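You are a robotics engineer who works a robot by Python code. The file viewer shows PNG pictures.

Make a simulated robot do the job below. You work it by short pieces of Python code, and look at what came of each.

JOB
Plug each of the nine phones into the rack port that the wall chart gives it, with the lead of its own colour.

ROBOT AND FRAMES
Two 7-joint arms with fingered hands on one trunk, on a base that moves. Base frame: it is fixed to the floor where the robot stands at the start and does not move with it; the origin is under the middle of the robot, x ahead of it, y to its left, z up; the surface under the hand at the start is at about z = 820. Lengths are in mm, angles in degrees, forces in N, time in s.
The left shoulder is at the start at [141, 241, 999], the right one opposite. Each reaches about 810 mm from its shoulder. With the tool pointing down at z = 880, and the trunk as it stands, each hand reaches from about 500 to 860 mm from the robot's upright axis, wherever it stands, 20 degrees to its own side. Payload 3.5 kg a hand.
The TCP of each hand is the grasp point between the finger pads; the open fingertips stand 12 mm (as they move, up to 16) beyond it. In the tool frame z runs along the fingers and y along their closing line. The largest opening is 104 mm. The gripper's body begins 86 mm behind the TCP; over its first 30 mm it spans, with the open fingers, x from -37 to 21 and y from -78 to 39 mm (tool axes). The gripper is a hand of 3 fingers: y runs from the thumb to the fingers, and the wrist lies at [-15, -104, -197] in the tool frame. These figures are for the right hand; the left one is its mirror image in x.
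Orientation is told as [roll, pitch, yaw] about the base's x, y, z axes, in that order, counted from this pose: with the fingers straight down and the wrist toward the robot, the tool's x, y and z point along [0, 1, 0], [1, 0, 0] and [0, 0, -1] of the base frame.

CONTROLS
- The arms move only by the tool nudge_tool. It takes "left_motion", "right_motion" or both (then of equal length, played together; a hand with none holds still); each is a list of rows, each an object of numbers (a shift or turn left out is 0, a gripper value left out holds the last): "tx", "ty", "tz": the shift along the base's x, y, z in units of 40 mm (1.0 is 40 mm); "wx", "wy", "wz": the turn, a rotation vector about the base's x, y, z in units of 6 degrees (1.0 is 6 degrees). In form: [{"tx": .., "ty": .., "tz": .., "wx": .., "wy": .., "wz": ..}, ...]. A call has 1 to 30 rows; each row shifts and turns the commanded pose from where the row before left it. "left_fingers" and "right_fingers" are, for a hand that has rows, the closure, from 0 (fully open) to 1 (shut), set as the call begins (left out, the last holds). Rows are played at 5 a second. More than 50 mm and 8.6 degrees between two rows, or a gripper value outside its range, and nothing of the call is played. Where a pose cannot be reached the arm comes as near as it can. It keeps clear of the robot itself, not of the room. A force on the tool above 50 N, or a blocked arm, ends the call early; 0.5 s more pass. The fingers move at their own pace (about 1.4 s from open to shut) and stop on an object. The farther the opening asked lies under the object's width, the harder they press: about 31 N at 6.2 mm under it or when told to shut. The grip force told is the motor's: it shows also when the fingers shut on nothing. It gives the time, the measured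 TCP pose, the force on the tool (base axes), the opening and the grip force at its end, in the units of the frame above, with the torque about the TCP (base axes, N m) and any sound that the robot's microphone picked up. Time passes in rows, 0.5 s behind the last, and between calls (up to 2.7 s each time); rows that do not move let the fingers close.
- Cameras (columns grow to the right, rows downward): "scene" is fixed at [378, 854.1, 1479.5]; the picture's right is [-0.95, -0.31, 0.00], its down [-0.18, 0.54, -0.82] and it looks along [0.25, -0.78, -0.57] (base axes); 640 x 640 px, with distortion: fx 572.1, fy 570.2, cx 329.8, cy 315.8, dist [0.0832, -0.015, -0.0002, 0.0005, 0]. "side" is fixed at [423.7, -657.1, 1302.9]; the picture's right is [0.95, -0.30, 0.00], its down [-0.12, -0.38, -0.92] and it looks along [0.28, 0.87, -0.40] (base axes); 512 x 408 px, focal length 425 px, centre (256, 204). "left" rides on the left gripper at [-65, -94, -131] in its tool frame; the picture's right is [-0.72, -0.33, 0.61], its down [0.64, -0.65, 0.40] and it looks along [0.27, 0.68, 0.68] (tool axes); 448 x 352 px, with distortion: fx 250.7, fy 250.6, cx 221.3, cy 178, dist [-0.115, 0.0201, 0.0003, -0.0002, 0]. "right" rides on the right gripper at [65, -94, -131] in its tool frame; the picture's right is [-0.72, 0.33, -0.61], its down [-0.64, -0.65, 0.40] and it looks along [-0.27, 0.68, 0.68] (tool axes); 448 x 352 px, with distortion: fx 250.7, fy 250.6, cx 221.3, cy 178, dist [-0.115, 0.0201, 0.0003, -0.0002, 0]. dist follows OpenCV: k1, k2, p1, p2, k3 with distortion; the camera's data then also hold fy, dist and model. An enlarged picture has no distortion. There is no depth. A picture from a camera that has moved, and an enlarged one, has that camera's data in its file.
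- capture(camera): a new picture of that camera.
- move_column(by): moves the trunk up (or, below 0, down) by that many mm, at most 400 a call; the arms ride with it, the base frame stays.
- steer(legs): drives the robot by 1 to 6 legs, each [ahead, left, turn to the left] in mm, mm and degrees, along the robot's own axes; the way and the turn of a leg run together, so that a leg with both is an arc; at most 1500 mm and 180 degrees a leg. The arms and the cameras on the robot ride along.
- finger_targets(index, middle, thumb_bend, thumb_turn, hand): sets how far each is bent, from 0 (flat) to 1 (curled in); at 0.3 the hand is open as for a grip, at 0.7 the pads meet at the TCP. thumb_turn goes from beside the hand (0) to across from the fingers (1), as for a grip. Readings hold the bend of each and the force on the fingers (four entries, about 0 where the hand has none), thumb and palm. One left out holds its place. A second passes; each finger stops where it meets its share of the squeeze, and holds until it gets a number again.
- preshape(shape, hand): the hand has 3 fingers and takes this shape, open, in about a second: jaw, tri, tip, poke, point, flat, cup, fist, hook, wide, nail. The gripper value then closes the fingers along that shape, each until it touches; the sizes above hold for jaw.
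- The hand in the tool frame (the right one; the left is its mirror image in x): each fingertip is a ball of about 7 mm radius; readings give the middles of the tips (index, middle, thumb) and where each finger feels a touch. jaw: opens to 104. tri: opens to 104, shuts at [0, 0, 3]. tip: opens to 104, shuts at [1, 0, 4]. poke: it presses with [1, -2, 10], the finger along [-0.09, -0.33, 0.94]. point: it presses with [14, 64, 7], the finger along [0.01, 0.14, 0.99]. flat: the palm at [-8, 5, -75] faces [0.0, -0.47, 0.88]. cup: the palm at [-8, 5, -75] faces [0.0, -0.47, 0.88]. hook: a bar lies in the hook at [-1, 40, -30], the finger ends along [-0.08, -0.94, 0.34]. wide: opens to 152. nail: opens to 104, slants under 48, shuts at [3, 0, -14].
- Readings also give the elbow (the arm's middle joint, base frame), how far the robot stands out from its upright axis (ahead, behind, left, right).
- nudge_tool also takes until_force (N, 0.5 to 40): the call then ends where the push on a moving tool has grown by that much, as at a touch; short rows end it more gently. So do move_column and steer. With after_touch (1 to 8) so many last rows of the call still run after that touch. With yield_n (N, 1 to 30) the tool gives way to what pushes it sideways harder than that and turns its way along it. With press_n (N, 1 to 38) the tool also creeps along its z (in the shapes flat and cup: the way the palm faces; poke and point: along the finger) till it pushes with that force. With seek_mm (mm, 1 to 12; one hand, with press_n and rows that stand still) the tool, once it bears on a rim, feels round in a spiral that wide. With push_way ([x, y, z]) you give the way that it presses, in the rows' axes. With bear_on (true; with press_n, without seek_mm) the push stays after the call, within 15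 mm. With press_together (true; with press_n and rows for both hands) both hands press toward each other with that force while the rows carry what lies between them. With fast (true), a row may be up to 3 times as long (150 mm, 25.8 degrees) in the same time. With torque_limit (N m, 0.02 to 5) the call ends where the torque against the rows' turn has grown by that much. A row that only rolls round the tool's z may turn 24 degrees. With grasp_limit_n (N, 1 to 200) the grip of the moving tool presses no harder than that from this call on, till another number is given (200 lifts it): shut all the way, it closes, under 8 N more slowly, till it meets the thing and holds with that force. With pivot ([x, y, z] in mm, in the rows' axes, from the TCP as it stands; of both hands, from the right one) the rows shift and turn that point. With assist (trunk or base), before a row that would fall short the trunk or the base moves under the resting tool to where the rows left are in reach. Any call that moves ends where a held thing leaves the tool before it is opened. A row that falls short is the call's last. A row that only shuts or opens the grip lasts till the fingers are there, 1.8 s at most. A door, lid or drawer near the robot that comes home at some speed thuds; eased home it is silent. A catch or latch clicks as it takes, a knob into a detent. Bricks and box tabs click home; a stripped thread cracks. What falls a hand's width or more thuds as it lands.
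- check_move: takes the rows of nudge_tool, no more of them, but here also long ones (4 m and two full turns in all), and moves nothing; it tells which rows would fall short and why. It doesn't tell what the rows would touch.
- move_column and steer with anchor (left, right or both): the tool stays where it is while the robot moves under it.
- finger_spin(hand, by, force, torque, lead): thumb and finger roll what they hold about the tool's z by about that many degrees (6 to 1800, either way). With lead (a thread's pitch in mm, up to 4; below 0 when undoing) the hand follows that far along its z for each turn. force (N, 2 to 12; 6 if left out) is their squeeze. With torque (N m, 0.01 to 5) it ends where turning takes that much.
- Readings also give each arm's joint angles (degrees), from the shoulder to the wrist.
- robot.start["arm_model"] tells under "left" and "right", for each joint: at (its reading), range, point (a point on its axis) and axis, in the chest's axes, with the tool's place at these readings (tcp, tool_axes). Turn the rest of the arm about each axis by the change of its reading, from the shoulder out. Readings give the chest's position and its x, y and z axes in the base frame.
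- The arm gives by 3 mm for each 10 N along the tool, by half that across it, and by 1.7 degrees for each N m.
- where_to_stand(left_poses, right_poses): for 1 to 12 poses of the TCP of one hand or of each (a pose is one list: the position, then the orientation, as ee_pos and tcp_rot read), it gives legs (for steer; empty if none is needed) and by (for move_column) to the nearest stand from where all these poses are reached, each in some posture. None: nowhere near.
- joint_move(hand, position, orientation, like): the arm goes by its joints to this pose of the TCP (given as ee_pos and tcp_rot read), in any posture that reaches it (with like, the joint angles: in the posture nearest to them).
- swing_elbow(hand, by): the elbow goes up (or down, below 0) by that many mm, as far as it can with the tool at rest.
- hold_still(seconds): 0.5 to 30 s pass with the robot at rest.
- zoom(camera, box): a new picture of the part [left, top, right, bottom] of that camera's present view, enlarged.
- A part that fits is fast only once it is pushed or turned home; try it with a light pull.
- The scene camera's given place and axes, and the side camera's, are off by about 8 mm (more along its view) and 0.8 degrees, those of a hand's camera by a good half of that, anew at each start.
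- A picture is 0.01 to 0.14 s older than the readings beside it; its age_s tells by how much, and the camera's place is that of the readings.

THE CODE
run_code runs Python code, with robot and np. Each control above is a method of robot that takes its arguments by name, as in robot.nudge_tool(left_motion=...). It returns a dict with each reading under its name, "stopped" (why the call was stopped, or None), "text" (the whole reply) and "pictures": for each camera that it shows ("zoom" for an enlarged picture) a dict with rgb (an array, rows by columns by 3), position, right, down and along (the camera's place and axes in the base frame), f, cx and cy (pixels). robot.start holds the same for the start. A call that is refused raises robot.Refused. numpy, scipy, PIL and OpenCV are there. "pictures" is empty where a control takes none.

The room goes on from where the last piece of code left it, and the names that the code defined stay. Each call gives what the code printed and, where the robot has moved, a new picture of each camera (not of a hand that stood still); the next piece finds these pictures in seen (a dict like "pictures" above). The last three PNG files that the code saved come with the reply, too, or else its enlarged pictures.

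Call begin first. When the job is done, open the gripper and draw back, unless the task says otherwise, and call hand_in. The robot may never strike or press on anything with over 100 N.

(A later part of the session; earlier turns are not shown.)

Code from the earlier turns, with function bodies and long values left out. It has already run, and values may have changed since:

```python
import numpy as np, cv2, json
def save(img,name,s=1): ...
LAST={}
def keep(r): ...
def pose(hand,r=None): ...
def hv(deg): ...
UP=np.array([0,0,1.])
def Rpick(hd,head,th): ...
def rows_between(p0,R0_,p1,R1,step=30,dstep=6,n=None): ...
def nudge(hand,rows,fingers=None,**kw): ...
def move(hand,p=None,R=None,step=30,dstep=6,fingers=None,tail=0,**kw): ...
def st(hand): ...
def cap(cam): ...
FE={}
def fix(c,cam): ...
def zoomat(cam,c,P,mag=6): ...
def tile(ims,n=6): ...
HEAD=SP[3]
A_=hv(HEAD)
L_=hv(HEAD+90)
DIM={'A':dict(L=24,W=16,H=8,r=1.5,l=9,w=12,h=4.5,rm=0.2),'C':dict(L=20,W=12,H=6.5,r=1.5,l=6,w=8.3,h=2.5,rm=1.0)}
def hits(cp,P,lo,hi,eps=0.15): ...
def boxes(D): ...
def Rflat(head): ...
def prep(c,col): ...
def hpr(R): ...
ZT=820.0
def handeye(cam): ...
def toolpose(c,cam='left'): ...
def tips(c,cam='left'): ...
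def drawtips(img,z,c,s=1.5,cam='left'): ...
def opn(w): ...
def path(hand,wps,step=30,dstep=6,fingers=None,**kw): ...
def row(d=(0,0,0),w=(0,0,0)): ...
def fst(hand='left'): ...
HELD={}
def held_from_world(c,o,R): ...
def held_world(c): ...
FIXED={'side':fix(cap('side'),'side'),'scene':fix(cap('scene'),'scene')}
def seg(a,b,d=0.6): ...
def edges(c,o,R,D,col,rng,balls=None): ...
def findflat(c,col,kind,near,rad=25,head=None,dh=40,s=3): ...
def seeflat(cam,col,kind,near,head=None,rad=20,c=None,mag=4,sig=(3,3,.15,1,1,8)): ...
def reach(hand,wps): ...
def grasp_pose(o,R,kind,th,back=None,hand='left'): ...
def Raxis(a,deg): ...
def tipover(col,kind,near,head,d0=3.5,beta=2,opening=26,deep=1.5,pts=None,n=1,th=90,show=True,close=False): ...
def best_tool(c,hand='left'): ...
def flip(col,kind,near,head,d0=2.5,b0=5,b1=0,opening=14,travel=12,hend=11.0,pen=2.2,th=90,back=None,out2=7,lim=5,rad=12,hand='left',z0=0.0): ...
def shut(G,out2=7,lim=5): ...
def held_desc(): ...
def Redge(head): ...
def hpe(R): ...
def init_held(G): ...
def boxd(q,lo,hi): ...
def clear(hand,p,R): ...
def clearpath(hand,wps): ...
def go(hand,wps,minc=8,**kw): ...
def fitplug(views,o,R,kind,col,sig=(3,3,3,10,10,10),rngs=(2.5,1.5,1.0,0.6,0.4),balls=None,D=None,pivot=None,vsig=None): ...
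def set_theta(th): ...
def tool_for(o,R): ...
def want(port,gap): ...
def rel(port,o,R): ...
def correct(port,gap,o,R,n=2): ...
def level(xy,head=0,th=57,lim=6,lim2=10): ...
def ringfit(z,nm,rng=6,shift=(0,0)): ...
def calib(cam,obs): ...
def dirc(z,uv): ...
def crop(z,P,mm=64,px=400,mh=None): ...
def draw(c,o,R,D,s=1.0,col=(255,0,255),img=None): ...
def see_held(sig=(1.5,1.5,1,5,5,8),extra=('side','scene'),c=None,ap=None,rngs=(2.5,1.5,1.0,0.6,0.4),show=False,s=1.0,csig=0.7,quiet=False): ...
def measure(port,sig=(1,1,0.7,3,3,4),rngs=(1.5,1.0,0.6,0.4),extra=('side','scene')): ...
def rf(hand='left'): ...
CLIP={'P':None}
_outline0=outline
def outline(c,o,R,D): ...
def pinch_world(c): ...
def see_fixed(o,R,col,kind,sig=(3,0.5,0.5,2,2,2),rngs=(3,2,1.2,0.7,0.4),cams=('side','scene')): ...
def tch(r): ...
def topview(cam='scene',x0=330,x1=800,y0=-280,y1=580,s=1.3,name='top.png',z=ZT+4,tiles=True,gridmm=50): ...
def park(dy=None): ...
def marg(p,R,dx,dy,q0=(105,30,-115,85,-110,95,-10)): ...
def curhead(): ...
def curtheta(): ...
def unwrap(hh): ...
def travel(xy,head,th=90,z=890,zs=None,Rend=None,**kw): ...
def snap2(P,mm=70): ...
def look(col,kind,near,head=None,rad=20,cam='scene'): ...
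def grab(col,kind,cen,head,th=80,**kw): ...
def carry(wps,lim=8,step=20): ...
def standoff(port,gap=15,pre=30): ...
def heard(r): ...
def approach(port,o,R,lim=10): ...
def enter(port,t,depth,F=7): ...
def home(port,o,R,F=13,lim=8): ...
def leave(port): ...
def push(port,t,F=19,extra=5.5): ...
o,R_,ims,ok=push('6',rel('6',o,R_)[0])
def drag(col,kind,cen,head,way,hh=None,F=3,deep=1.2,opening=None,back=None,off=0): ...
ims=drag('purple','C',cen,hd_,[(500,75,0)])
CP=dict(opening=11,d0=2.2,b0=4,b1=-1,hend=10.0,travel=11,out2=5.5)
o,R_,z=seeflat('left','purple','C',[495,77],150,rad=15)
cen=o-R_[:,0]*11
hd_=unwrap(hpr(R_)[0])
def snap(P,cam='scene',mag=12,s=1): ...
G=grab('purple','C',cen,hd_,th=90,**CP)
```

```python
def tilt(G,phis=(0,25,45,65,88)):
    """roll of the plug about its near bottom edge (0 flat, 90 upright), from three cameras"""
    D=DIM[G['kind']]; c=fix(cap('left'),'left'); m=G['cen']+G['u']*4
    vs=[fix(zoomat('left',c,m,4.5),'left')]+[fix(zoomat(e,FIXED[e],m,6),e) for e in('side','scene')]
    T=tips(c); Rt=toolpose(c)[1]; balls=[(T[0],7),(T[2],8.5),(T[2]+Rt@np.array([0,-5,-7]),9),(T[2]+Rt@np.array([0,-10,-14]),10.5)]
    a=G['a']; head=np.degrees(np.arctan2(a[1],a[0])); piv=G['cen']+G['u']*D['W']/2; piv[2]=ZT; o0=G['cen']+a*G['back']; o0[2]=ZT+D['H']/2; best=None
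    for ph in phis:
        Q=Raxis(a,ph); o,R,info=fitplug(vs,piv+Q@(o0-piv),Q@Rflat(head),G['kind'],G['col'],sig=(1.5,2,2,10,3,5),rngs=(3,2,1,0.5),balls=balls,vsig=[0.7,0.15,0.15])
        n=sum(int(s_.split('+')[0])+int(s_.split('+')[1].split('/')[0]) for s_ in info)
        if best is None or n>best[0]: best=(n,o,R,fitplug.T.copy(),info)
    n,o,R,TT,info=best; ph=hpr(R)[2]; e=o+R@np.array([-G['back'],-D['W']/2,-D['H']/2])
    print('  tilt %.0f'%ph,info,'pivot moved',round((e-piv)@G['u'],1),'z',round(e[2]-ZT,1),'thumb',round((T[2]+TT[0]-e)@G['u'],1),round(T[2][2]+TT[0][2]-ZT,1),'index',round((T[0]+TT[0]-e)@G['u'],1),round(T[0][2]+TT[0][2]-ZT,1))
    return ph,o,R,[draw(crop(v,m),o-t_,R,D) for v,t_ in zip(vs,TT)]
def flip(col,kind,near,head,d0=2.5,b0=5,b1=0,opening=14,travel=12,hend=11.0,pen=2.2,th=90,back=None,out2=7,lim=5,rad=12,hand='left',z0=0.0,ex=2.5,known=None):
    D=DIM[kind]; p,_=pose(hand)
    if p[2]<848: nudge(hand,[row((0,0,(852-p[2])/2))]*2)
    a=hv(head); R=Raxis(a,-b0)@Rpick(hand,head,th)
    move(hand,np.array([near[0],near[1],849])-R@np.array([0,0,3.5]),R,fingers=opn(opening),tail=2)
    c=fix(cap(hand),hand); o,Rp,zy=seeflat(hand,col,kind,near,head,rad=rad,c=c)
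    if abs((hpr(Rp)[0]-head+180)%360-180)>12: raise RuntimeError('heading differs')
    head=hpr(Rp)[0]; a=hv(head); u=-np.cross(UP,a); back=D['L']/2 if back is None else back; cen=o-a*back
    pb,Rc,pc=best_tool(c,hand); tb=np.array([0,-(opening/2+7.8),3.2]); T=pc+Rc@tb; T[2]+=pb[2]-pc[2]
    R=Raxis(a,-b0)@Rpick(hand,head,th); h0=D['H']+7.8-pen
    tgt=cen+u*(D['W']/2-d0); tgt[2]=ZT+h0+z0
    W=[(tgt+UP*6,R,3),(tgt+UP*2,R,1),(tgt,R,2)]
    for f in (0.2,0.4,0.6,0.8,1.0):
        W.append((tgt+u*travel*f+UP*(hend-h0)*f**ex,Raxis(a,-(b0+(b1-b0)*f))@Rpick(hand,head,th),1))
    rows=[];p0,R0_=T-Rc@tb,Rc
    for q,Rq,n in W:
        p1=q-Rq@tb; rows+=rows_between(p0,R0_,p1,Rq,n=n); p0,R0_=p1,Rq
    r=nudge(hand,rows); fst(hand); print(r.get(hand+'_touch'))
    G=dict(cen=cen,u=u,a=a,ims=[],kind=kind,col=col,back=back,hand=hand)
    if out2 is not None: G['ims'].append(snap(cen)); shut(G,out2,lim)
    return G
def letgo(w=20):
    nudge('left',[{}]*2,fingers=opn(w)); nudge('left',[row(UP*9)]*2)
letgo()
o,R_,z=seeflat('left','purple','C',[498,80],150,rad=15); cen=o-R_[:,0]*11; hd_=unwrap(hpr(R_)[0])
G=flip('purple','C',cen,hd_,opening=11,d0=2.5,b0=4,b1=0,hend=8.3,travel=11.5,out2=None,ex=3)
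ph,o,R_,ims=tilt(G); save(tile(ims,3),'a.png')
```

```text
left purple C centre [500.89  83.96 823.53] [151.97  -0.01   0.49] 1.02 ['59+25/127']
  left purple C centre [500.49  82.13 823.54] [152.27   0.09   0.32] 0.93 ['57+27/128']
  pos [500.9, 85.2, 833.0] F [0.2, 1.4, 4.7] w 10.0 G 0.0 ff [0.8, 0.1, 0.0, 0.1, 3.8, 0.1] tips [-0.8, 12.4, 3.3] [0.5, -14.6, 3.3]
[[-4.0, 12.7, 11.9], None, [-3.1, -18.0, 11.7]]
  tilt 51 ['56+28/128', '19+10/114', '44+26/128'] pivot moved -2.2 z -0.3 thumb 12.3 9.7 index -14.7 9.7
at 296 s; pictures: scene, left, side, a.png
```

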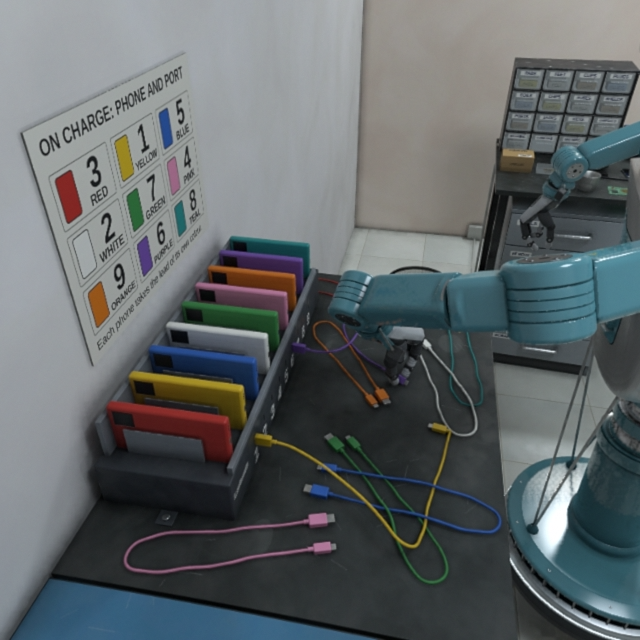

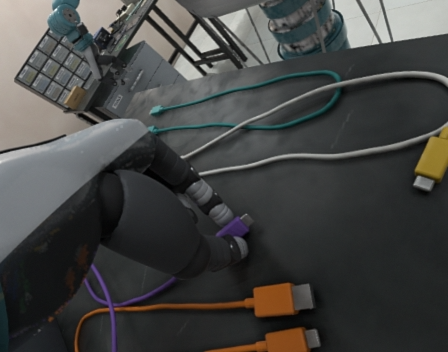

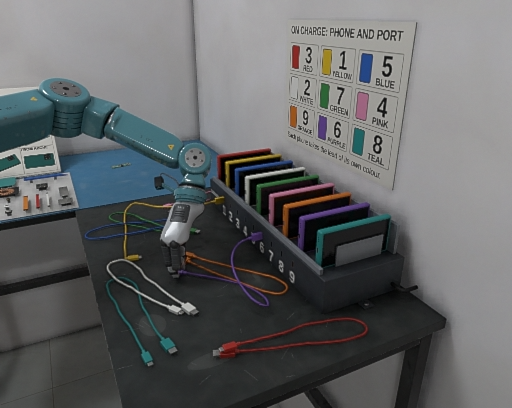

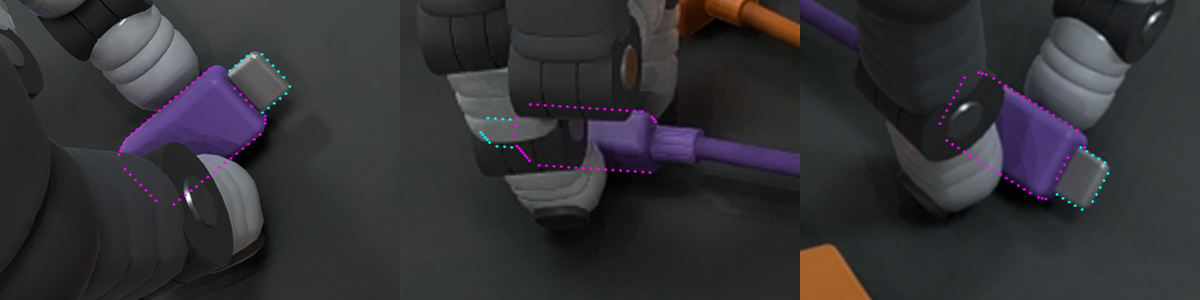

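```python
r=nudge('left',[row(G['u']*2+UP*2),row(G['u']*1.5+UP*2),{}],fingers=1,grasp_limit_n=2.5); fst(); print(r.get('left_touch'))
ph,o,R_,im0=tilt(G)
r=keep(robot.nudge_tool(left_motion=[row(-UP*1)]*6,until_force=4)); fst(); print(r.get('left_touch'))
ph,o,R_,im1=tilt(G); save(tile(im0+im1,3),'a.png')
```

```text
pos [502.5, 88.1, 834.2] F [-0.7, 0.6, 0.8] w 0.0 G 2.6 ff [5.7, 0.0, 0.0, 0.0, 5.7, 0.0] tips [-1.9, 4.9, 3.2] [0.6, -10.6, 3.0]
[[-1.8, 0.7, 4.6], None, [0.2, -5.8, 3.6]]
  tilt 85 ['20+23/127', '13+6/117', '17+22/128'] pivot moved -2.1 z -0.2 thumb 11.7 12.1 index -3.8 11.9
  pos [503.6, 86.0, 834.0] F [-0.6, 0.0, 0.5] w 0.0 G 2.0 ff [6.0, 0.1, 0.0, 0.0, 6.2, 0.0] tips [-1.1, 5.8, 4.1] [0.2, -11.4, 4.3]
[[-1.1, 2.2, 3.7], None, [-0.5, -5.9, 5.8]]
  tilt 87 ['32+26/128', '24+9/118', '24+21/128'] pivot moved -2.0 z -0.3 thumb 12.7 9.7 index -4.5 9.9
at 299 s; pictures: scene, left, side, a.png
```

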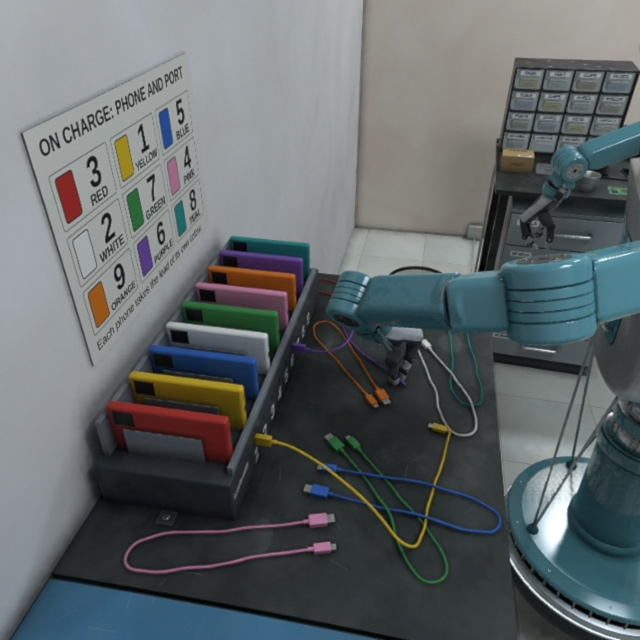

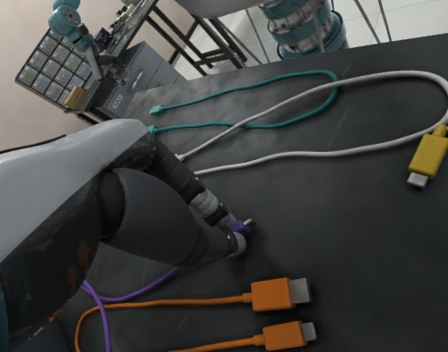

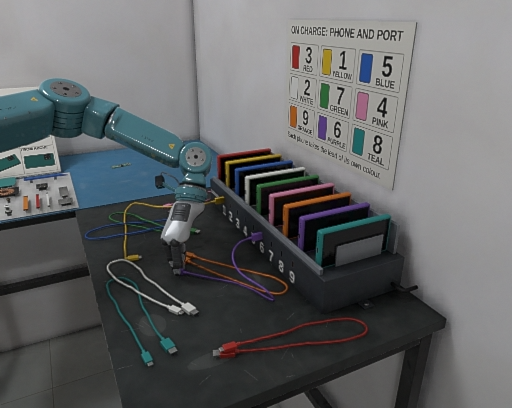

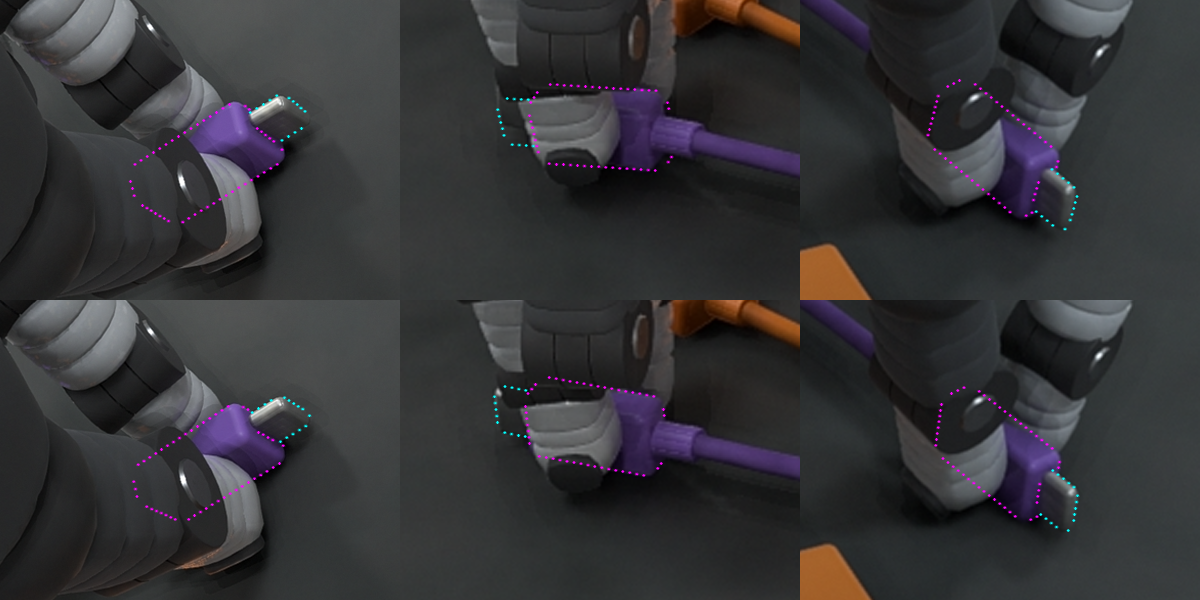

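```python
letgo()
cen,hd_=look('orange','A',[520,134],128,rad=10,cam='side')
ims=drag('orange','A',cen,hd_,[(cen[0]-22,cen[1]+24,0),(492,185,-25)])
save(tile(ims,3),'a.png')
```

```text
side orange A centre [527.08 126.59 824.01] [140.31  -0.41   0.22] 0.78 ['9+18/180']
  left orange A centre [520.27 134.19 824.16] [129.8   -0.54   0.81] 1.32 ['113+88/222']
  pos [519.1, 133.8, 839.4] F [0.4, 0.0, 2.3] w 4.2 G 0.0 ff [0.2, 0.0, 0.1, 0.0, 1.2, 0.1] tips [-0.3, 8.8, 4.0] [-0.8, -10.5, 3.3]
   [None, None, [0.3, -8.4, 9.8]]
  pos [483.7, 191.7, 836.9] F [1.2, 0.0, 1.8] w 5.9 G 5.1 ff [3.7, 0.0, 0.1, 0.0, 3.3, 0.0] tips [-1.0, 5.9, 3.2] [1.3, -8.5, 2.0]
at 310 s; pictures: scene, left, side, a.png
```

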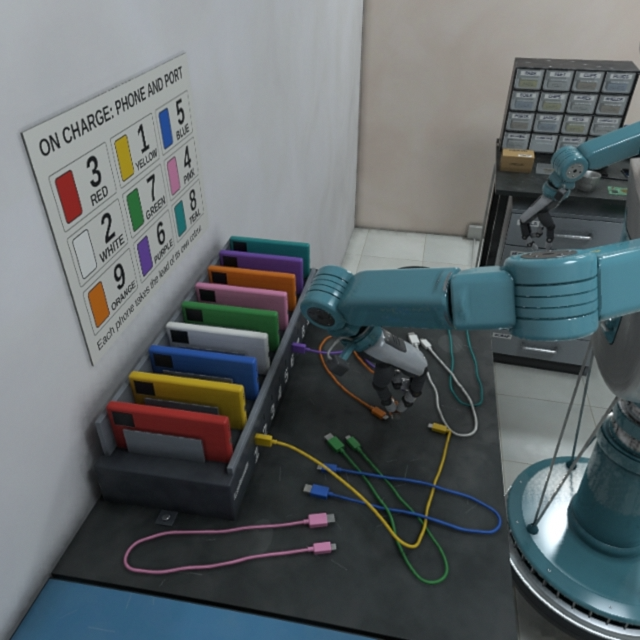

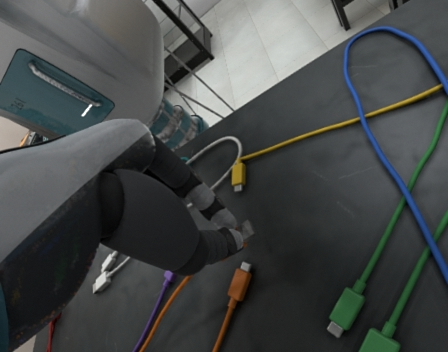

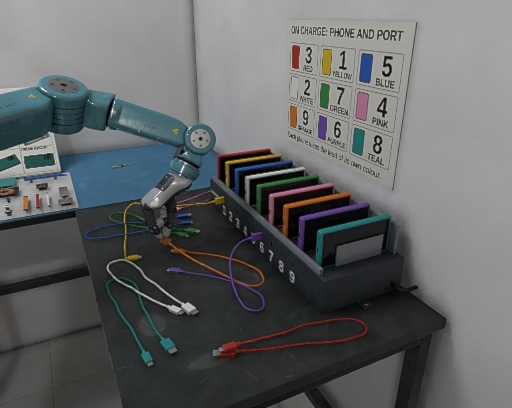

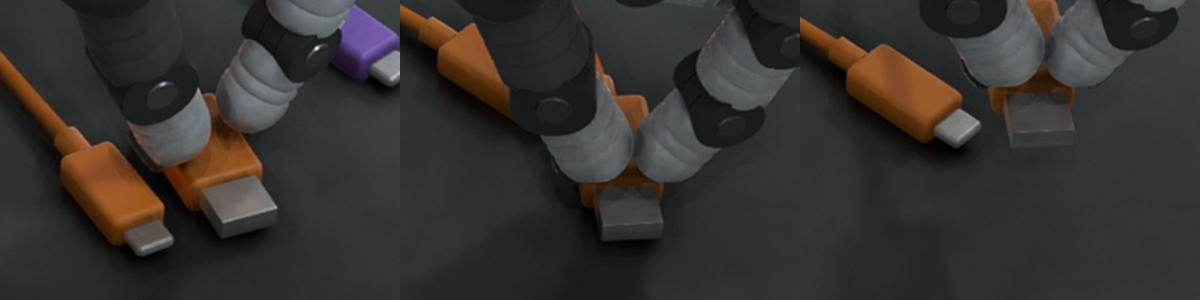

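```python
r=keep(robot.hold_still(seconds=0.5)); fst(); print(r.get('left_touch'))
_=topview(cam='side',x0=380,x1=730,y0=-150,y1=380,s=1.8)
```

```text
pos [483.8, 191.3, 863.8] F [-0.8, 0.8, -0.5] w 5.6 G 5.4 ff [2.2, 0.0, 0.1, 0.0, 2.1, 0.1] tips [-1.0, 5.9, 3.2] [1.3, -8.5, 2.0]
[[2.7, 6.4, 10.0], None, [6.2, -10.3, 10.3]]
at 311 s; pictures: scene, side, top.png
```

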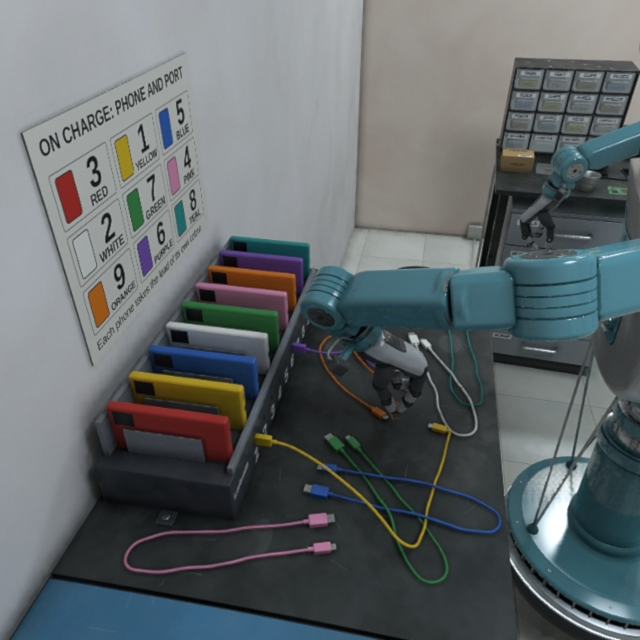

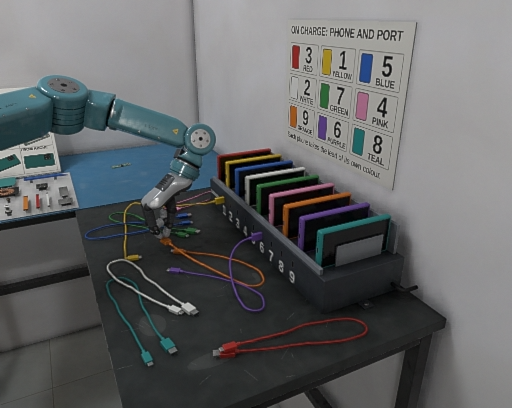

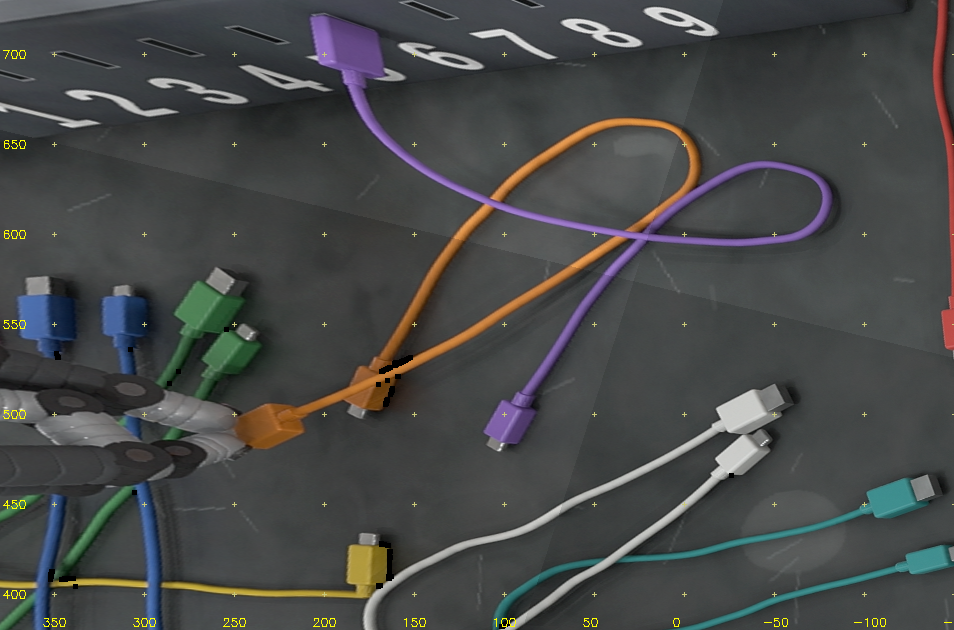

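```python
nudge('left',[row((-6,7,-10))]*2)
keep(robot.nudge_tool(left_motion=[row((0,0,-1.5))]*8,until_force=3)); fst(); letgo()
nudge('left',[row(UP*25)]*2)
r=keep(robot.steer(legs=[[25,-70,0]])); print(r['stopped'],r['robot x, y, heading'])
o,R_,z=seeflat('left','orange','A',[472,205],None,rad=20,mag=3); cen=o-R_[:,0]*12; hd_=unwrap(hpr(R_)[0])
AP=dict(th=80,hend=11.3,back=13.5)
G=grab('orange','A',cen,hd_,**AP); st('left')
save(tile(G['ims'],3),'a.png')
```

```text
pos [471.3, 205.1, 839.1] F [-0.1, -0.5, 1.0] w 5.6 G 5.2 ff [2.1, 0.1, 0.0, 0.0, 2.8, 0.1] tips [-1.0, 5.9, 3.2] [1.3, -8.5, 2.0]
None [41.1, -268.9, -0.1]
  left orange A centre [477.55 196.7  824.09] [124.89   0.35   0.34] 1.41 ['110+66/197']
  left orange A centre [477.01 195.96 824.04] [125.13  -0.81   0.56] 0.8 ['60+63/197']
  pos [478.6, 197.2, 834.6] F [-0.3, 0.8, 0.0] w 12.3 G 0.1 ff [0.2, 0.0, 0.0, 0.0, 0.1, 0.1] tips [0.1, 12.8, 4.0] [0.6, -17.2, 5.2]
None
  pos [485.0, 201.0, 834.8] F [0.2, 0.1, -0.6] w 0.9 G 5.2 ff [5.8, 0.1, 0.0, 0.1, 5.7, 0.0] tips [-1.5, 8.0, 5.1] [0.7, -10.0, 3.0]
[[-1.0, 4.3, 4.2], None, [-0.4, -5.0, 4.7]]
 held theta 80.7 skew -6.2 roll 5.3 pinch in plug [-12.35   1.45  -0.15] ['69+89/220', '50+0/176', '56+80/224'] | world [478.87 212.16 828.41] [119.16   0.67   5.11] dcam [-1.15 -0.73  0.34]
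left [485.  201.  834.8] z [-0.1   0.14 -0.98] y [-0.82 -0.58  0.01] q [105.9, 53.1, -122.1, 58.2, -57.1, 103.2, 38.2] F [0.2, 0.1, -0.6] w 0.9 5.2
at 323 s; pictures: scene, right, left, side, a.png
```

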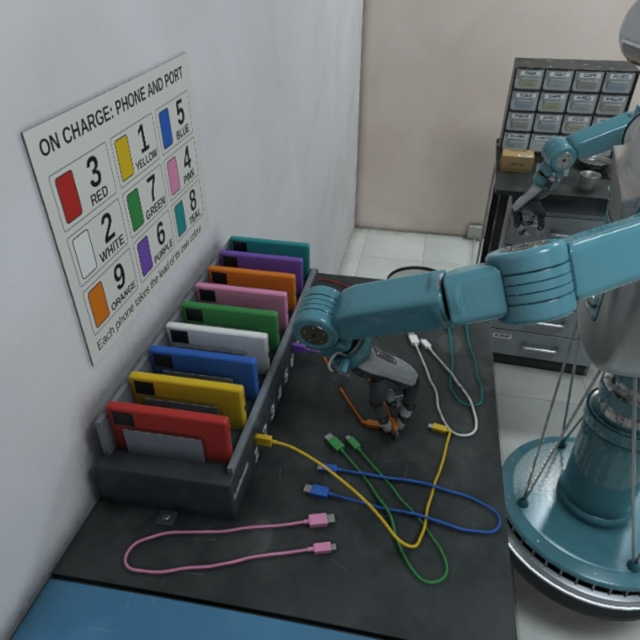

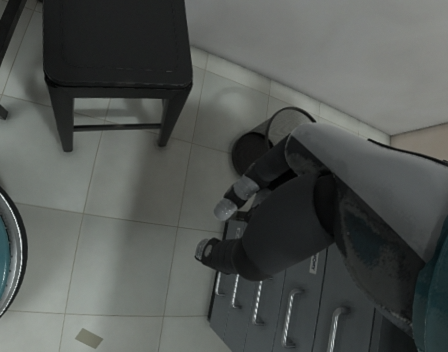

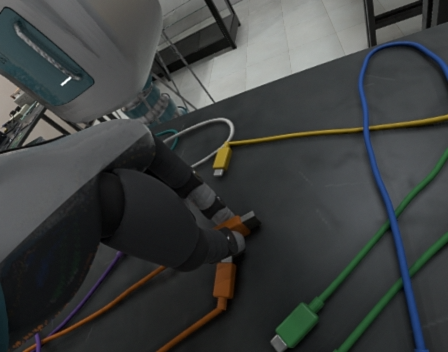

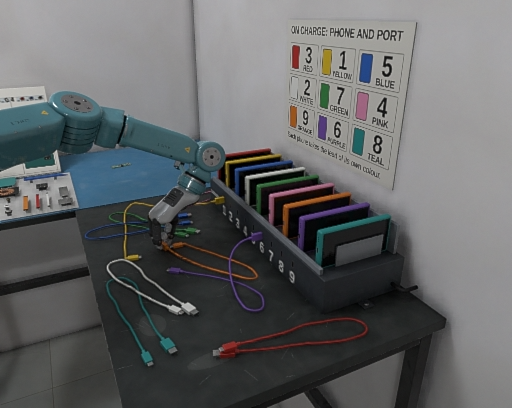

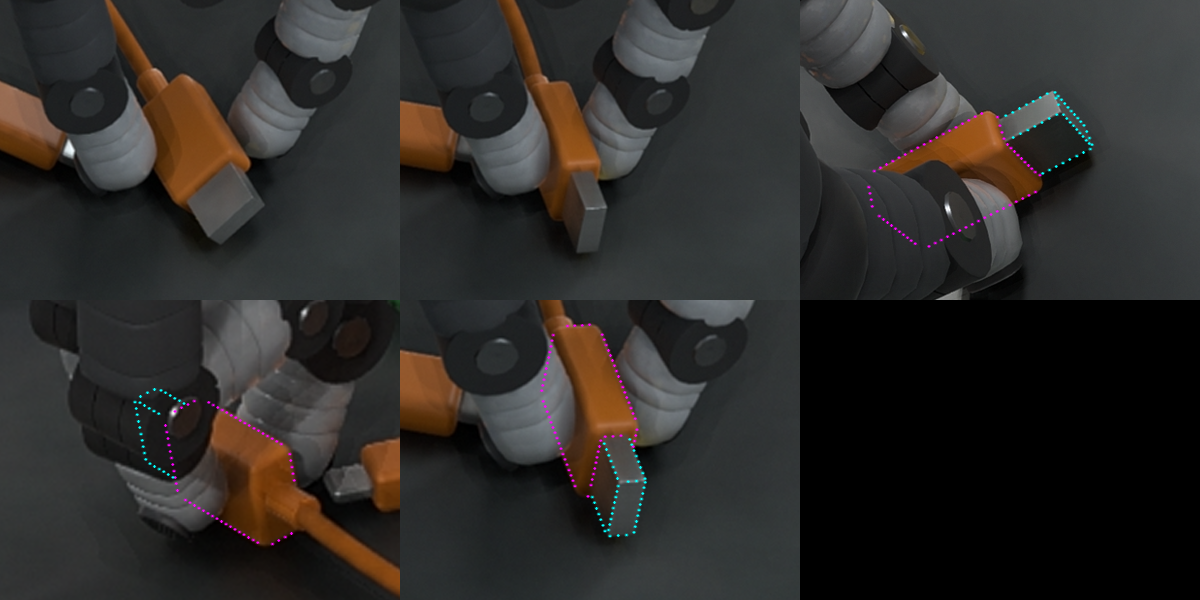

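```python
nudge('left',[row(UP*10)]*3)
carry([(495,200,920,110),(530,160,940,60),(580,70,935,25),(635,-25,895,14)],lim=10); fst()
o,R_,ims,t,e=standoff('9'); st('left')
o,R_,im0,t,e=approach('9',o,R_)
save(tile(ims[3:]+im0,3),'a.png')
```

```text
pos [634.0, -24.4, 894.9] F [0.0, 0.3, 0.3] w 0.0 G 9.6 ff [11.2, 0.1, 0.0, 0.0, 11.2, 0.1] tips [-1.0, 8.0, 4.0] [0.1, -9.3, 3.0]
 held theta 81.4 skew -3.4 roll 4.3 pinch in plug [-13.07   0.46  -0.71] ['61+57/197', '37+37/182', '56+32/185'] | world [647.32 -23.03 889.7 ] [10.31  1.12  4.25] dcam [ 0.84 -1.26 -0.25]
 end clearance (8.4, 'thMCP', 'rack')
 held theta 81.1 skew -3.4 roll 4.3 pinch in plug [-12.97   1.06  -0.29] ['58+65/197', '39+16/181', '44+59/184'] | world [683.66 -22.47 865.88] [ 8.26 -0.07 -0.1 ] dcam [-0.04 -0.14 -1.32]
  >> tip vs port (in,left,up) [-16.05   0.2   -1.76] turn (roll,pitch down,yaw) [0.1  0.07 0.09]
left [671.4 -24.2 870.3] z [ 0.14  0.11 -0.98] y [-0.2   0.98  0.08] q [109.1, 11.1, -122.4, 60.0, -96.5, 98.5, -29.8] F [-0.2, 0.8, -0.1] w 0.0 9.8
 held theta 81.4 skew -3.1 roll 5.1 pinch in plug [-12.94   1.1   -0.26] ['46+2/197', '40+7/181', '38+65/183'] | world [694.62 -20.88 868.32] [8.61 0.35 0.6 ] dcam [-0.35  0.4   0.24]
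  >> tip vs port (in,left,up) [-4.98  0.27  0.75] turn (roll,pitch down,yaw) [-0.6  -0.36  0.44]
 held theta 81.3 skew -3.6 roll 5.4 pinch in plug [-12.77   1.97  -0.66] ['0+12/197', '40+9/181', '46+55/183'] | world [698.74 -20.66 867.09] [7.51 0.01 0.39] dcam [ 0.08  0.05 -0.14]
  >> tip vs port (in,left,up) [-0.87 -0.29 -0.54] turn (roll,pitch down,yaw) [-0.39 -0.   -0.66]
at 334 s; pictures: scene, left, side, a.png
```

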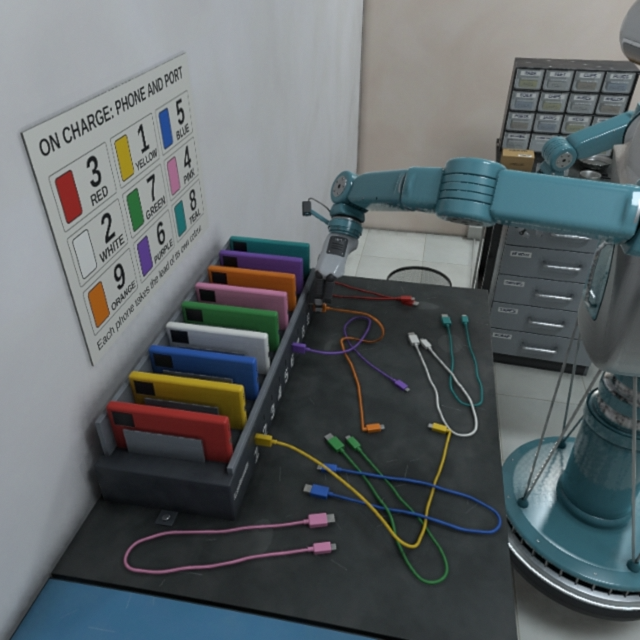

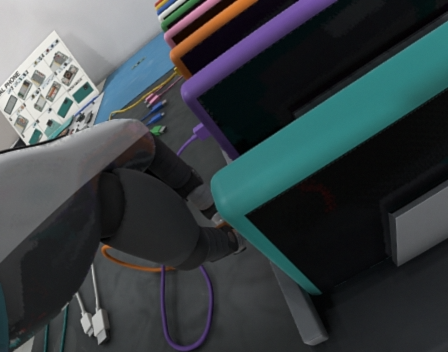

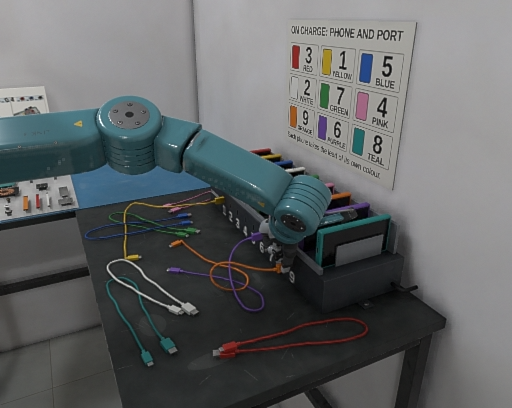

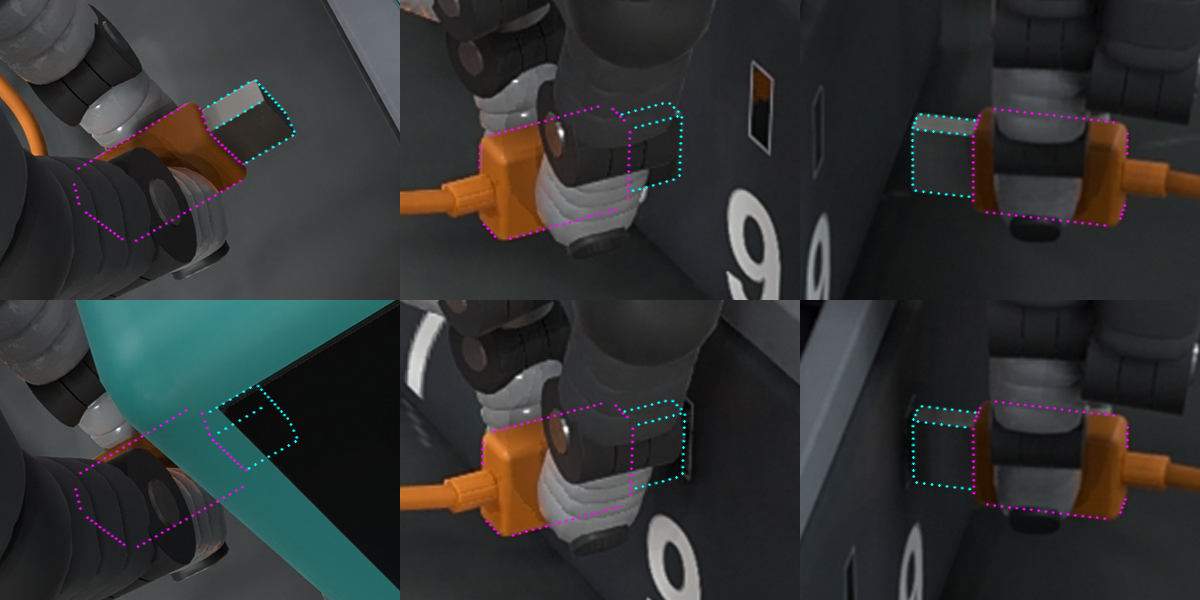

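```python
def blocked(c,Pw):
    f=lambda X:np.stack([(X-FE['5'])@A_,(X-FE['5'])@L_,X[...,2]],-1)
    cp=f(np.array(c['position'],float)); Q=f(Pw); b=hits(cp,Q,[0.3,-280,800],[180,280,902],eps=0)
    for i in range(9): b|=hits(cp,Q,[10.3,60*(4-i)-6.5,890],[160,60*(4-i)+6.5,967],eps=0)
    return b
def outline(c,o,R,D):
    P,N,k=_outline0(c,o,R,D); Pw=o+P@R.T
    m=~blocked(c,Pw)
    if CLIP['P'] is not None: m&=((Pw-CLIP['P'])@A_<-0.5)|(k==0)
    if m.sum()<2: m[:2]=True
    return P[m],N[m],k[m]
def finish(port,t,depth=None,F=19):
    kind=HELD['kind']; depth=depth or (8.0 if kind=='A' else 6.0)
    o,R,im1,t,e=enter(port,t,depth)
    if t[0]<(3 if kind=='A' else 2.2): save(tile(im1,3),'a.png'); raise RuntimeError('not in')
    o,R,ims,ok=home(port,o,R,F=F)
    if not ok: save(tile(im1+ims,3),'a.png'); globals().update(o=o,R_=R); raise RuntimeError('not home')
    ims=ims[:2]+leave(port); save(tile(ims,4),'a.png')
finish('9',t); park(); _=topview()
```

```text
enter: F [-7.15  1.53  1.8 ]  []
 held theta 79.9 skew -5.4 roll 5.2 pinch in plug [-11.49   2.83  -0.32] ['0+0/2', '37+0/134', '56+21/137'] | world [703.77 -19.7  867.97] [ 6.   -1.74  0.46] dcam [-0.12  0.36 -0.41]
  >> tip vs port (in,left,up) [ 4.24 -0.31  0.03] turn (roll,pitch down,yaw) [-0.43  1.75 -2.16]
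 fixed ['24+17/134', '77+18/137'] released [ 4.36 -0.07  0.04] [ 0.96 -0.1  -2.04]
 home: f0 0.5 F [-10.17   0.95  -0.2 ]  []
 fixed ['58+0/114', '66+2/116'] pushed [ 8.71 -0.01  0.35] [ 0.75 -2.89 -1.52]
Traceback (most recent call last):
  File "code73", line 20, in <module>
    finish('9',t); park(); _=topview()
    ~~~~~~^^^^^^^
  File "code73", line 18, in finish
    if not ok: save(tile(im1+ims,3),'a.png'); globals().update(o=o,R_=R); raise RuntimeError('not home')
                                                                          ^^^^^^^^^^^^^^^^^^^^^^^^^^^^^^
RuntimeError: not home
at 342 s; pictures: scene, left, side, a.png
```

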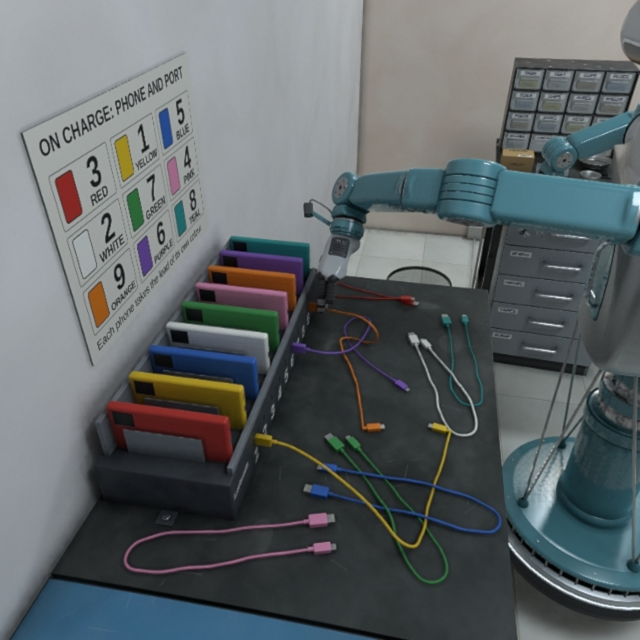

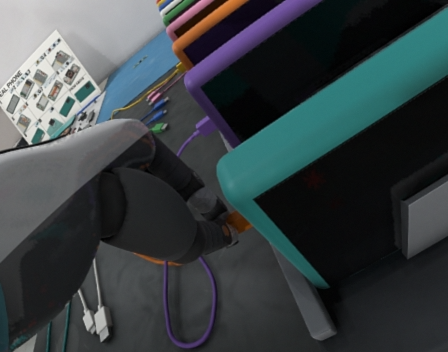

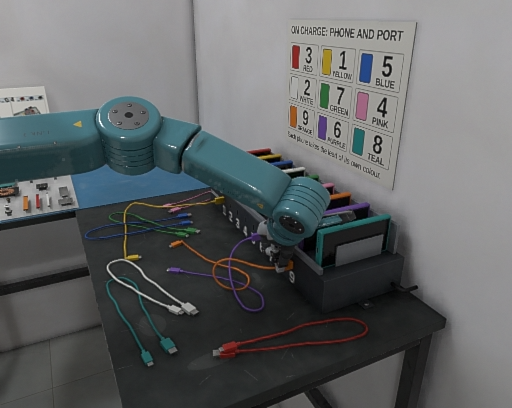

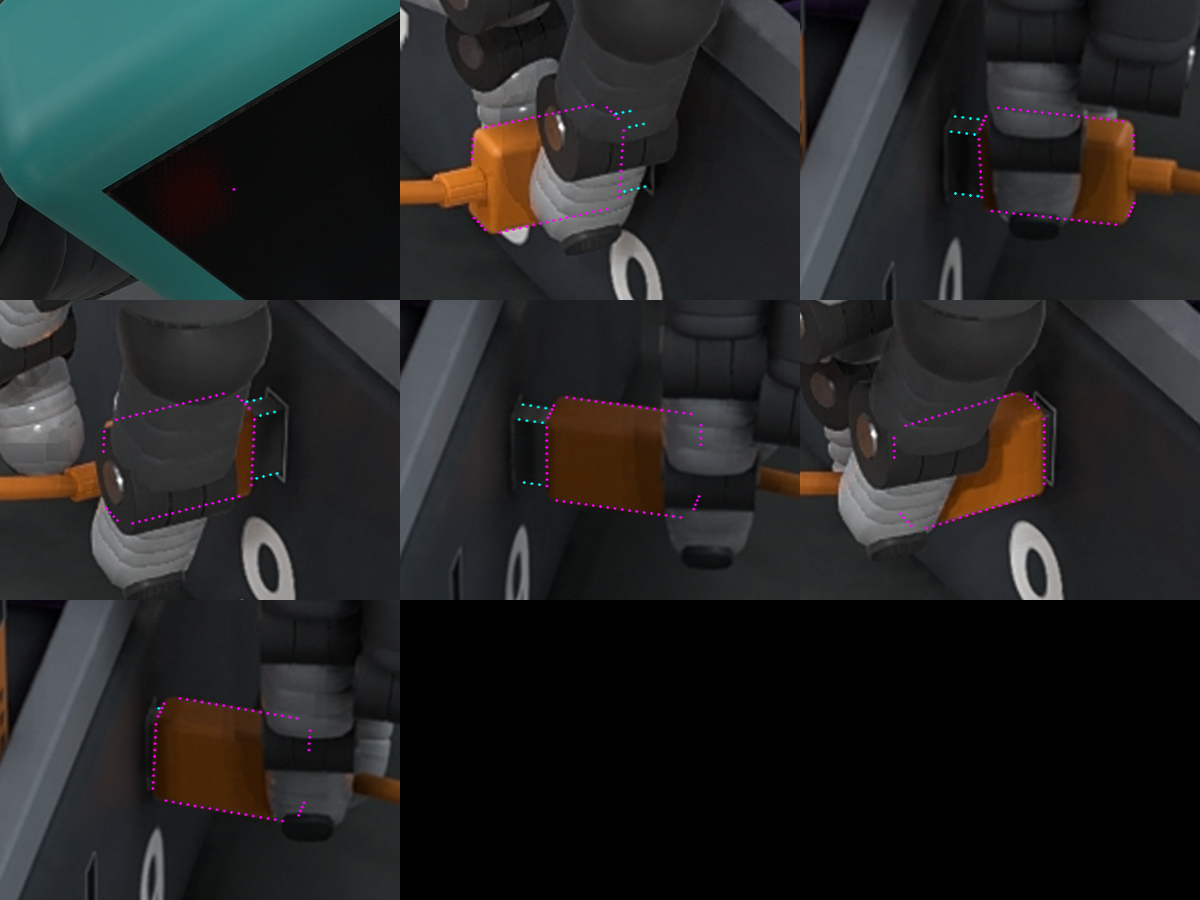

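```python
def finish(port,t,depth=None,F=19):
    kind=HELD['kind']; depth=depth or (8.0 if kind=='A' else 6.0)
    o,R,im1,t,e=enter(port,t,depth)
    if t[0]<(3 if kind=='A' else 2.2): save(tile(im1,3),'a.png'); globals().update(o=o,R_=R); raise RuntimeError('not in')
    o,R,ims,ok=home(port,o,R,F=F)
    if not ok and len(ims)==4: o,R,im2,ok=push(port,rel(port,o,R)[0],F=F,extra=2.5); ims=ims[:2]+im2
    if not ok: save(tile(im1+ims,3),'a.png'); globals().update(o=o,R_=R); raise RuntimeError('not home')
    ims=leave(port); save(tile(ims,4),'a.png')
o,R_,ims,ok=push('9',rel('9',o,R_)[0],extra=2.5); fst()
if ok: ims=leave('9'); park()
save(tile(ims,4),'a.png')
if ok: _=topview()
```

```text
push: f0 10.2 F [-17.29   1.98   1.  ]  []
 fixed ['45+0/100', '54+0/87'] pushed [10.67 -0.58  0.23] [ 1.69 -1.56 -3.74]
  pos [682.8, -21.8, 870.9] F [-17.4, -0.5, 1.0] w 0.0 G 7.6 ff [16.1, 0.0, 0.0, 0.0, 0.0, 0.1] tips [-0.8, 5.6, 4.4] [2.1, -2.9, 2.4]
 fixed ['103+0/114', '101+0/114'] left alone [10.22 -0.4   0.03] [-0.83  0.01 -1.79]
left hand would fall short: row 2 (row 2: joint 1, 6 at its end (1 is at the shoulder); short by 16.0 mm and 2.0 degrees; another posture of the arm reaches the last pose; with assist the robot looks for a place from which the rows are in reach)
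left fingertips at the last pose, as now bent (base frame): [[409.0, -6.0, 1195.0], [387.0, -16.0, 1245.0], [393.0, -33.0, 1196.0]]
Traceback (most recent call last):
  File "code74", line 11, in <module>
    if ok: ims=leave('9'); park()
                           ~~~~^^
  File "code57", line 4, in park
    go('left',[([400,y+250,1200],Rpick('left',-30,85))],step=40)
    ~~^^^^^^^^^^^^^^^^^^^^^^^^^^^^^^^^^^^^^^^^^^^^^^^^^^^^^^^^^^
  File "code42", line 27, in go
    if not reach(hand,wps): raise RuntimeError('reach')
                            ^^^^^^^^^^^^^^^^^^^^^^^^^^^
RuntimeError: reach
at 348 s; pictures: scene, left, side, 896_zoom.png, 899_zoom.png, 900_zoom.png
```

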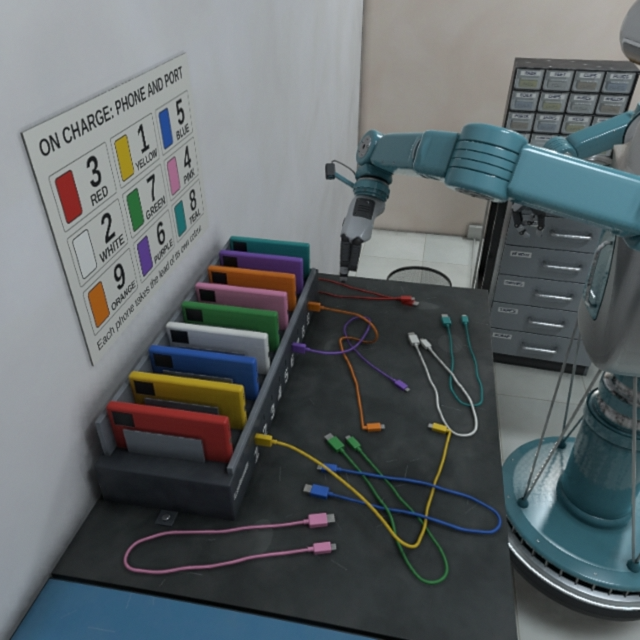

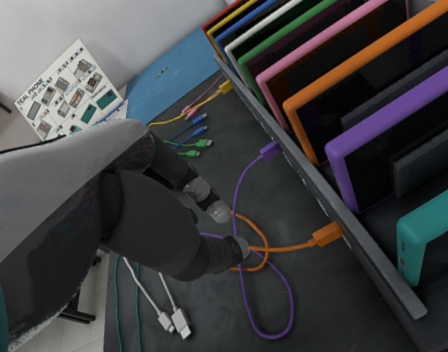

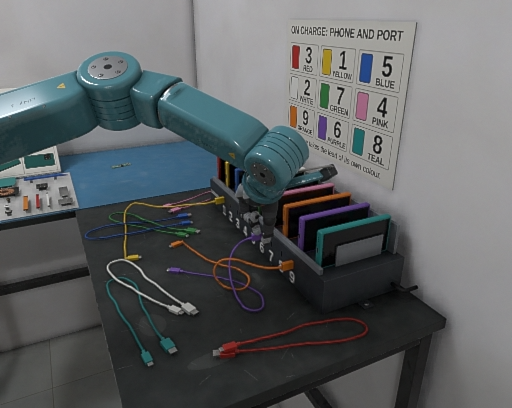

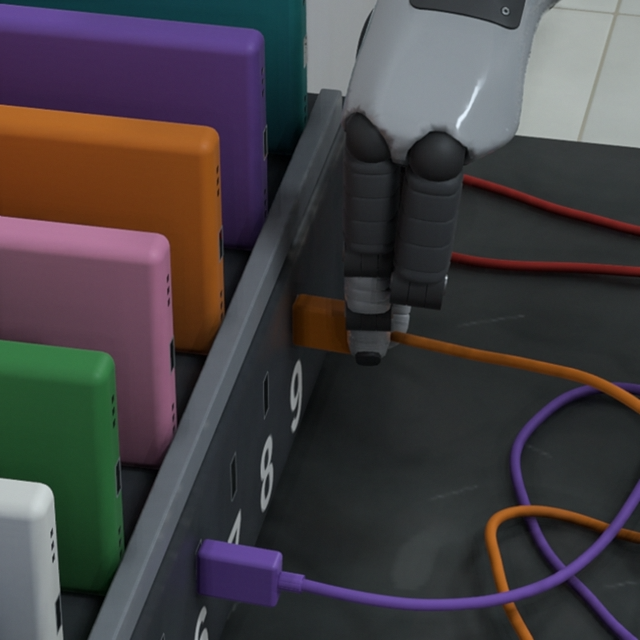

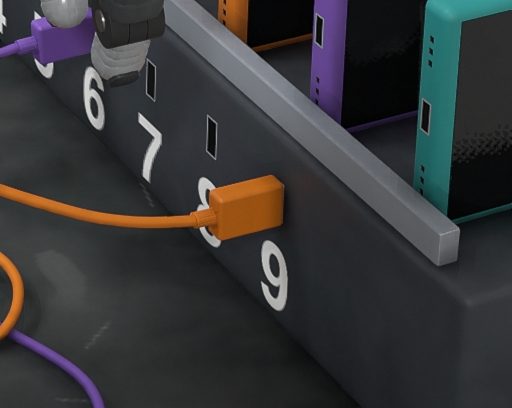

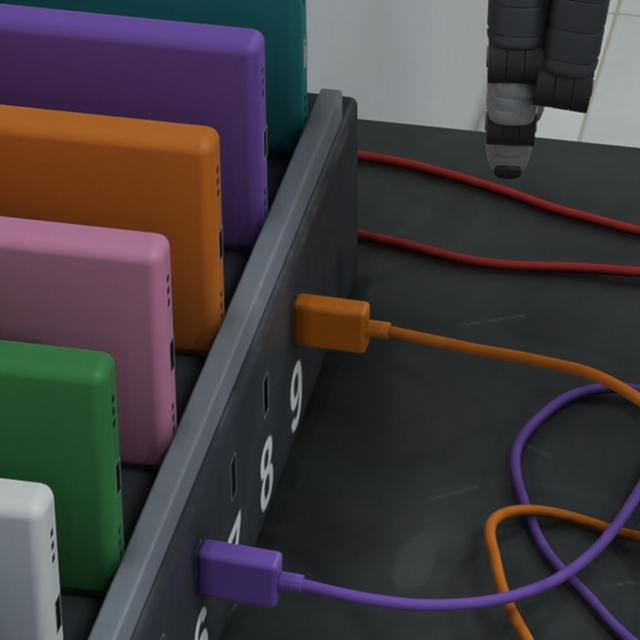

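```python
def park():
    x,y=LAST['robot x, y, heading'][:2]
    if abs(curhead()+30)>80: travel(pose('left')[0][:2],-10,88,z=max(930,pose('left')[0][2]),step=40,dstep=8)
    go('left',[([x+430,y+180,1130],Rpick('left',-40,85))],step=40,dstep=8)
park(); _=topview()
```

```text
at 350 s; pictures: scene, left, side, top.png
```

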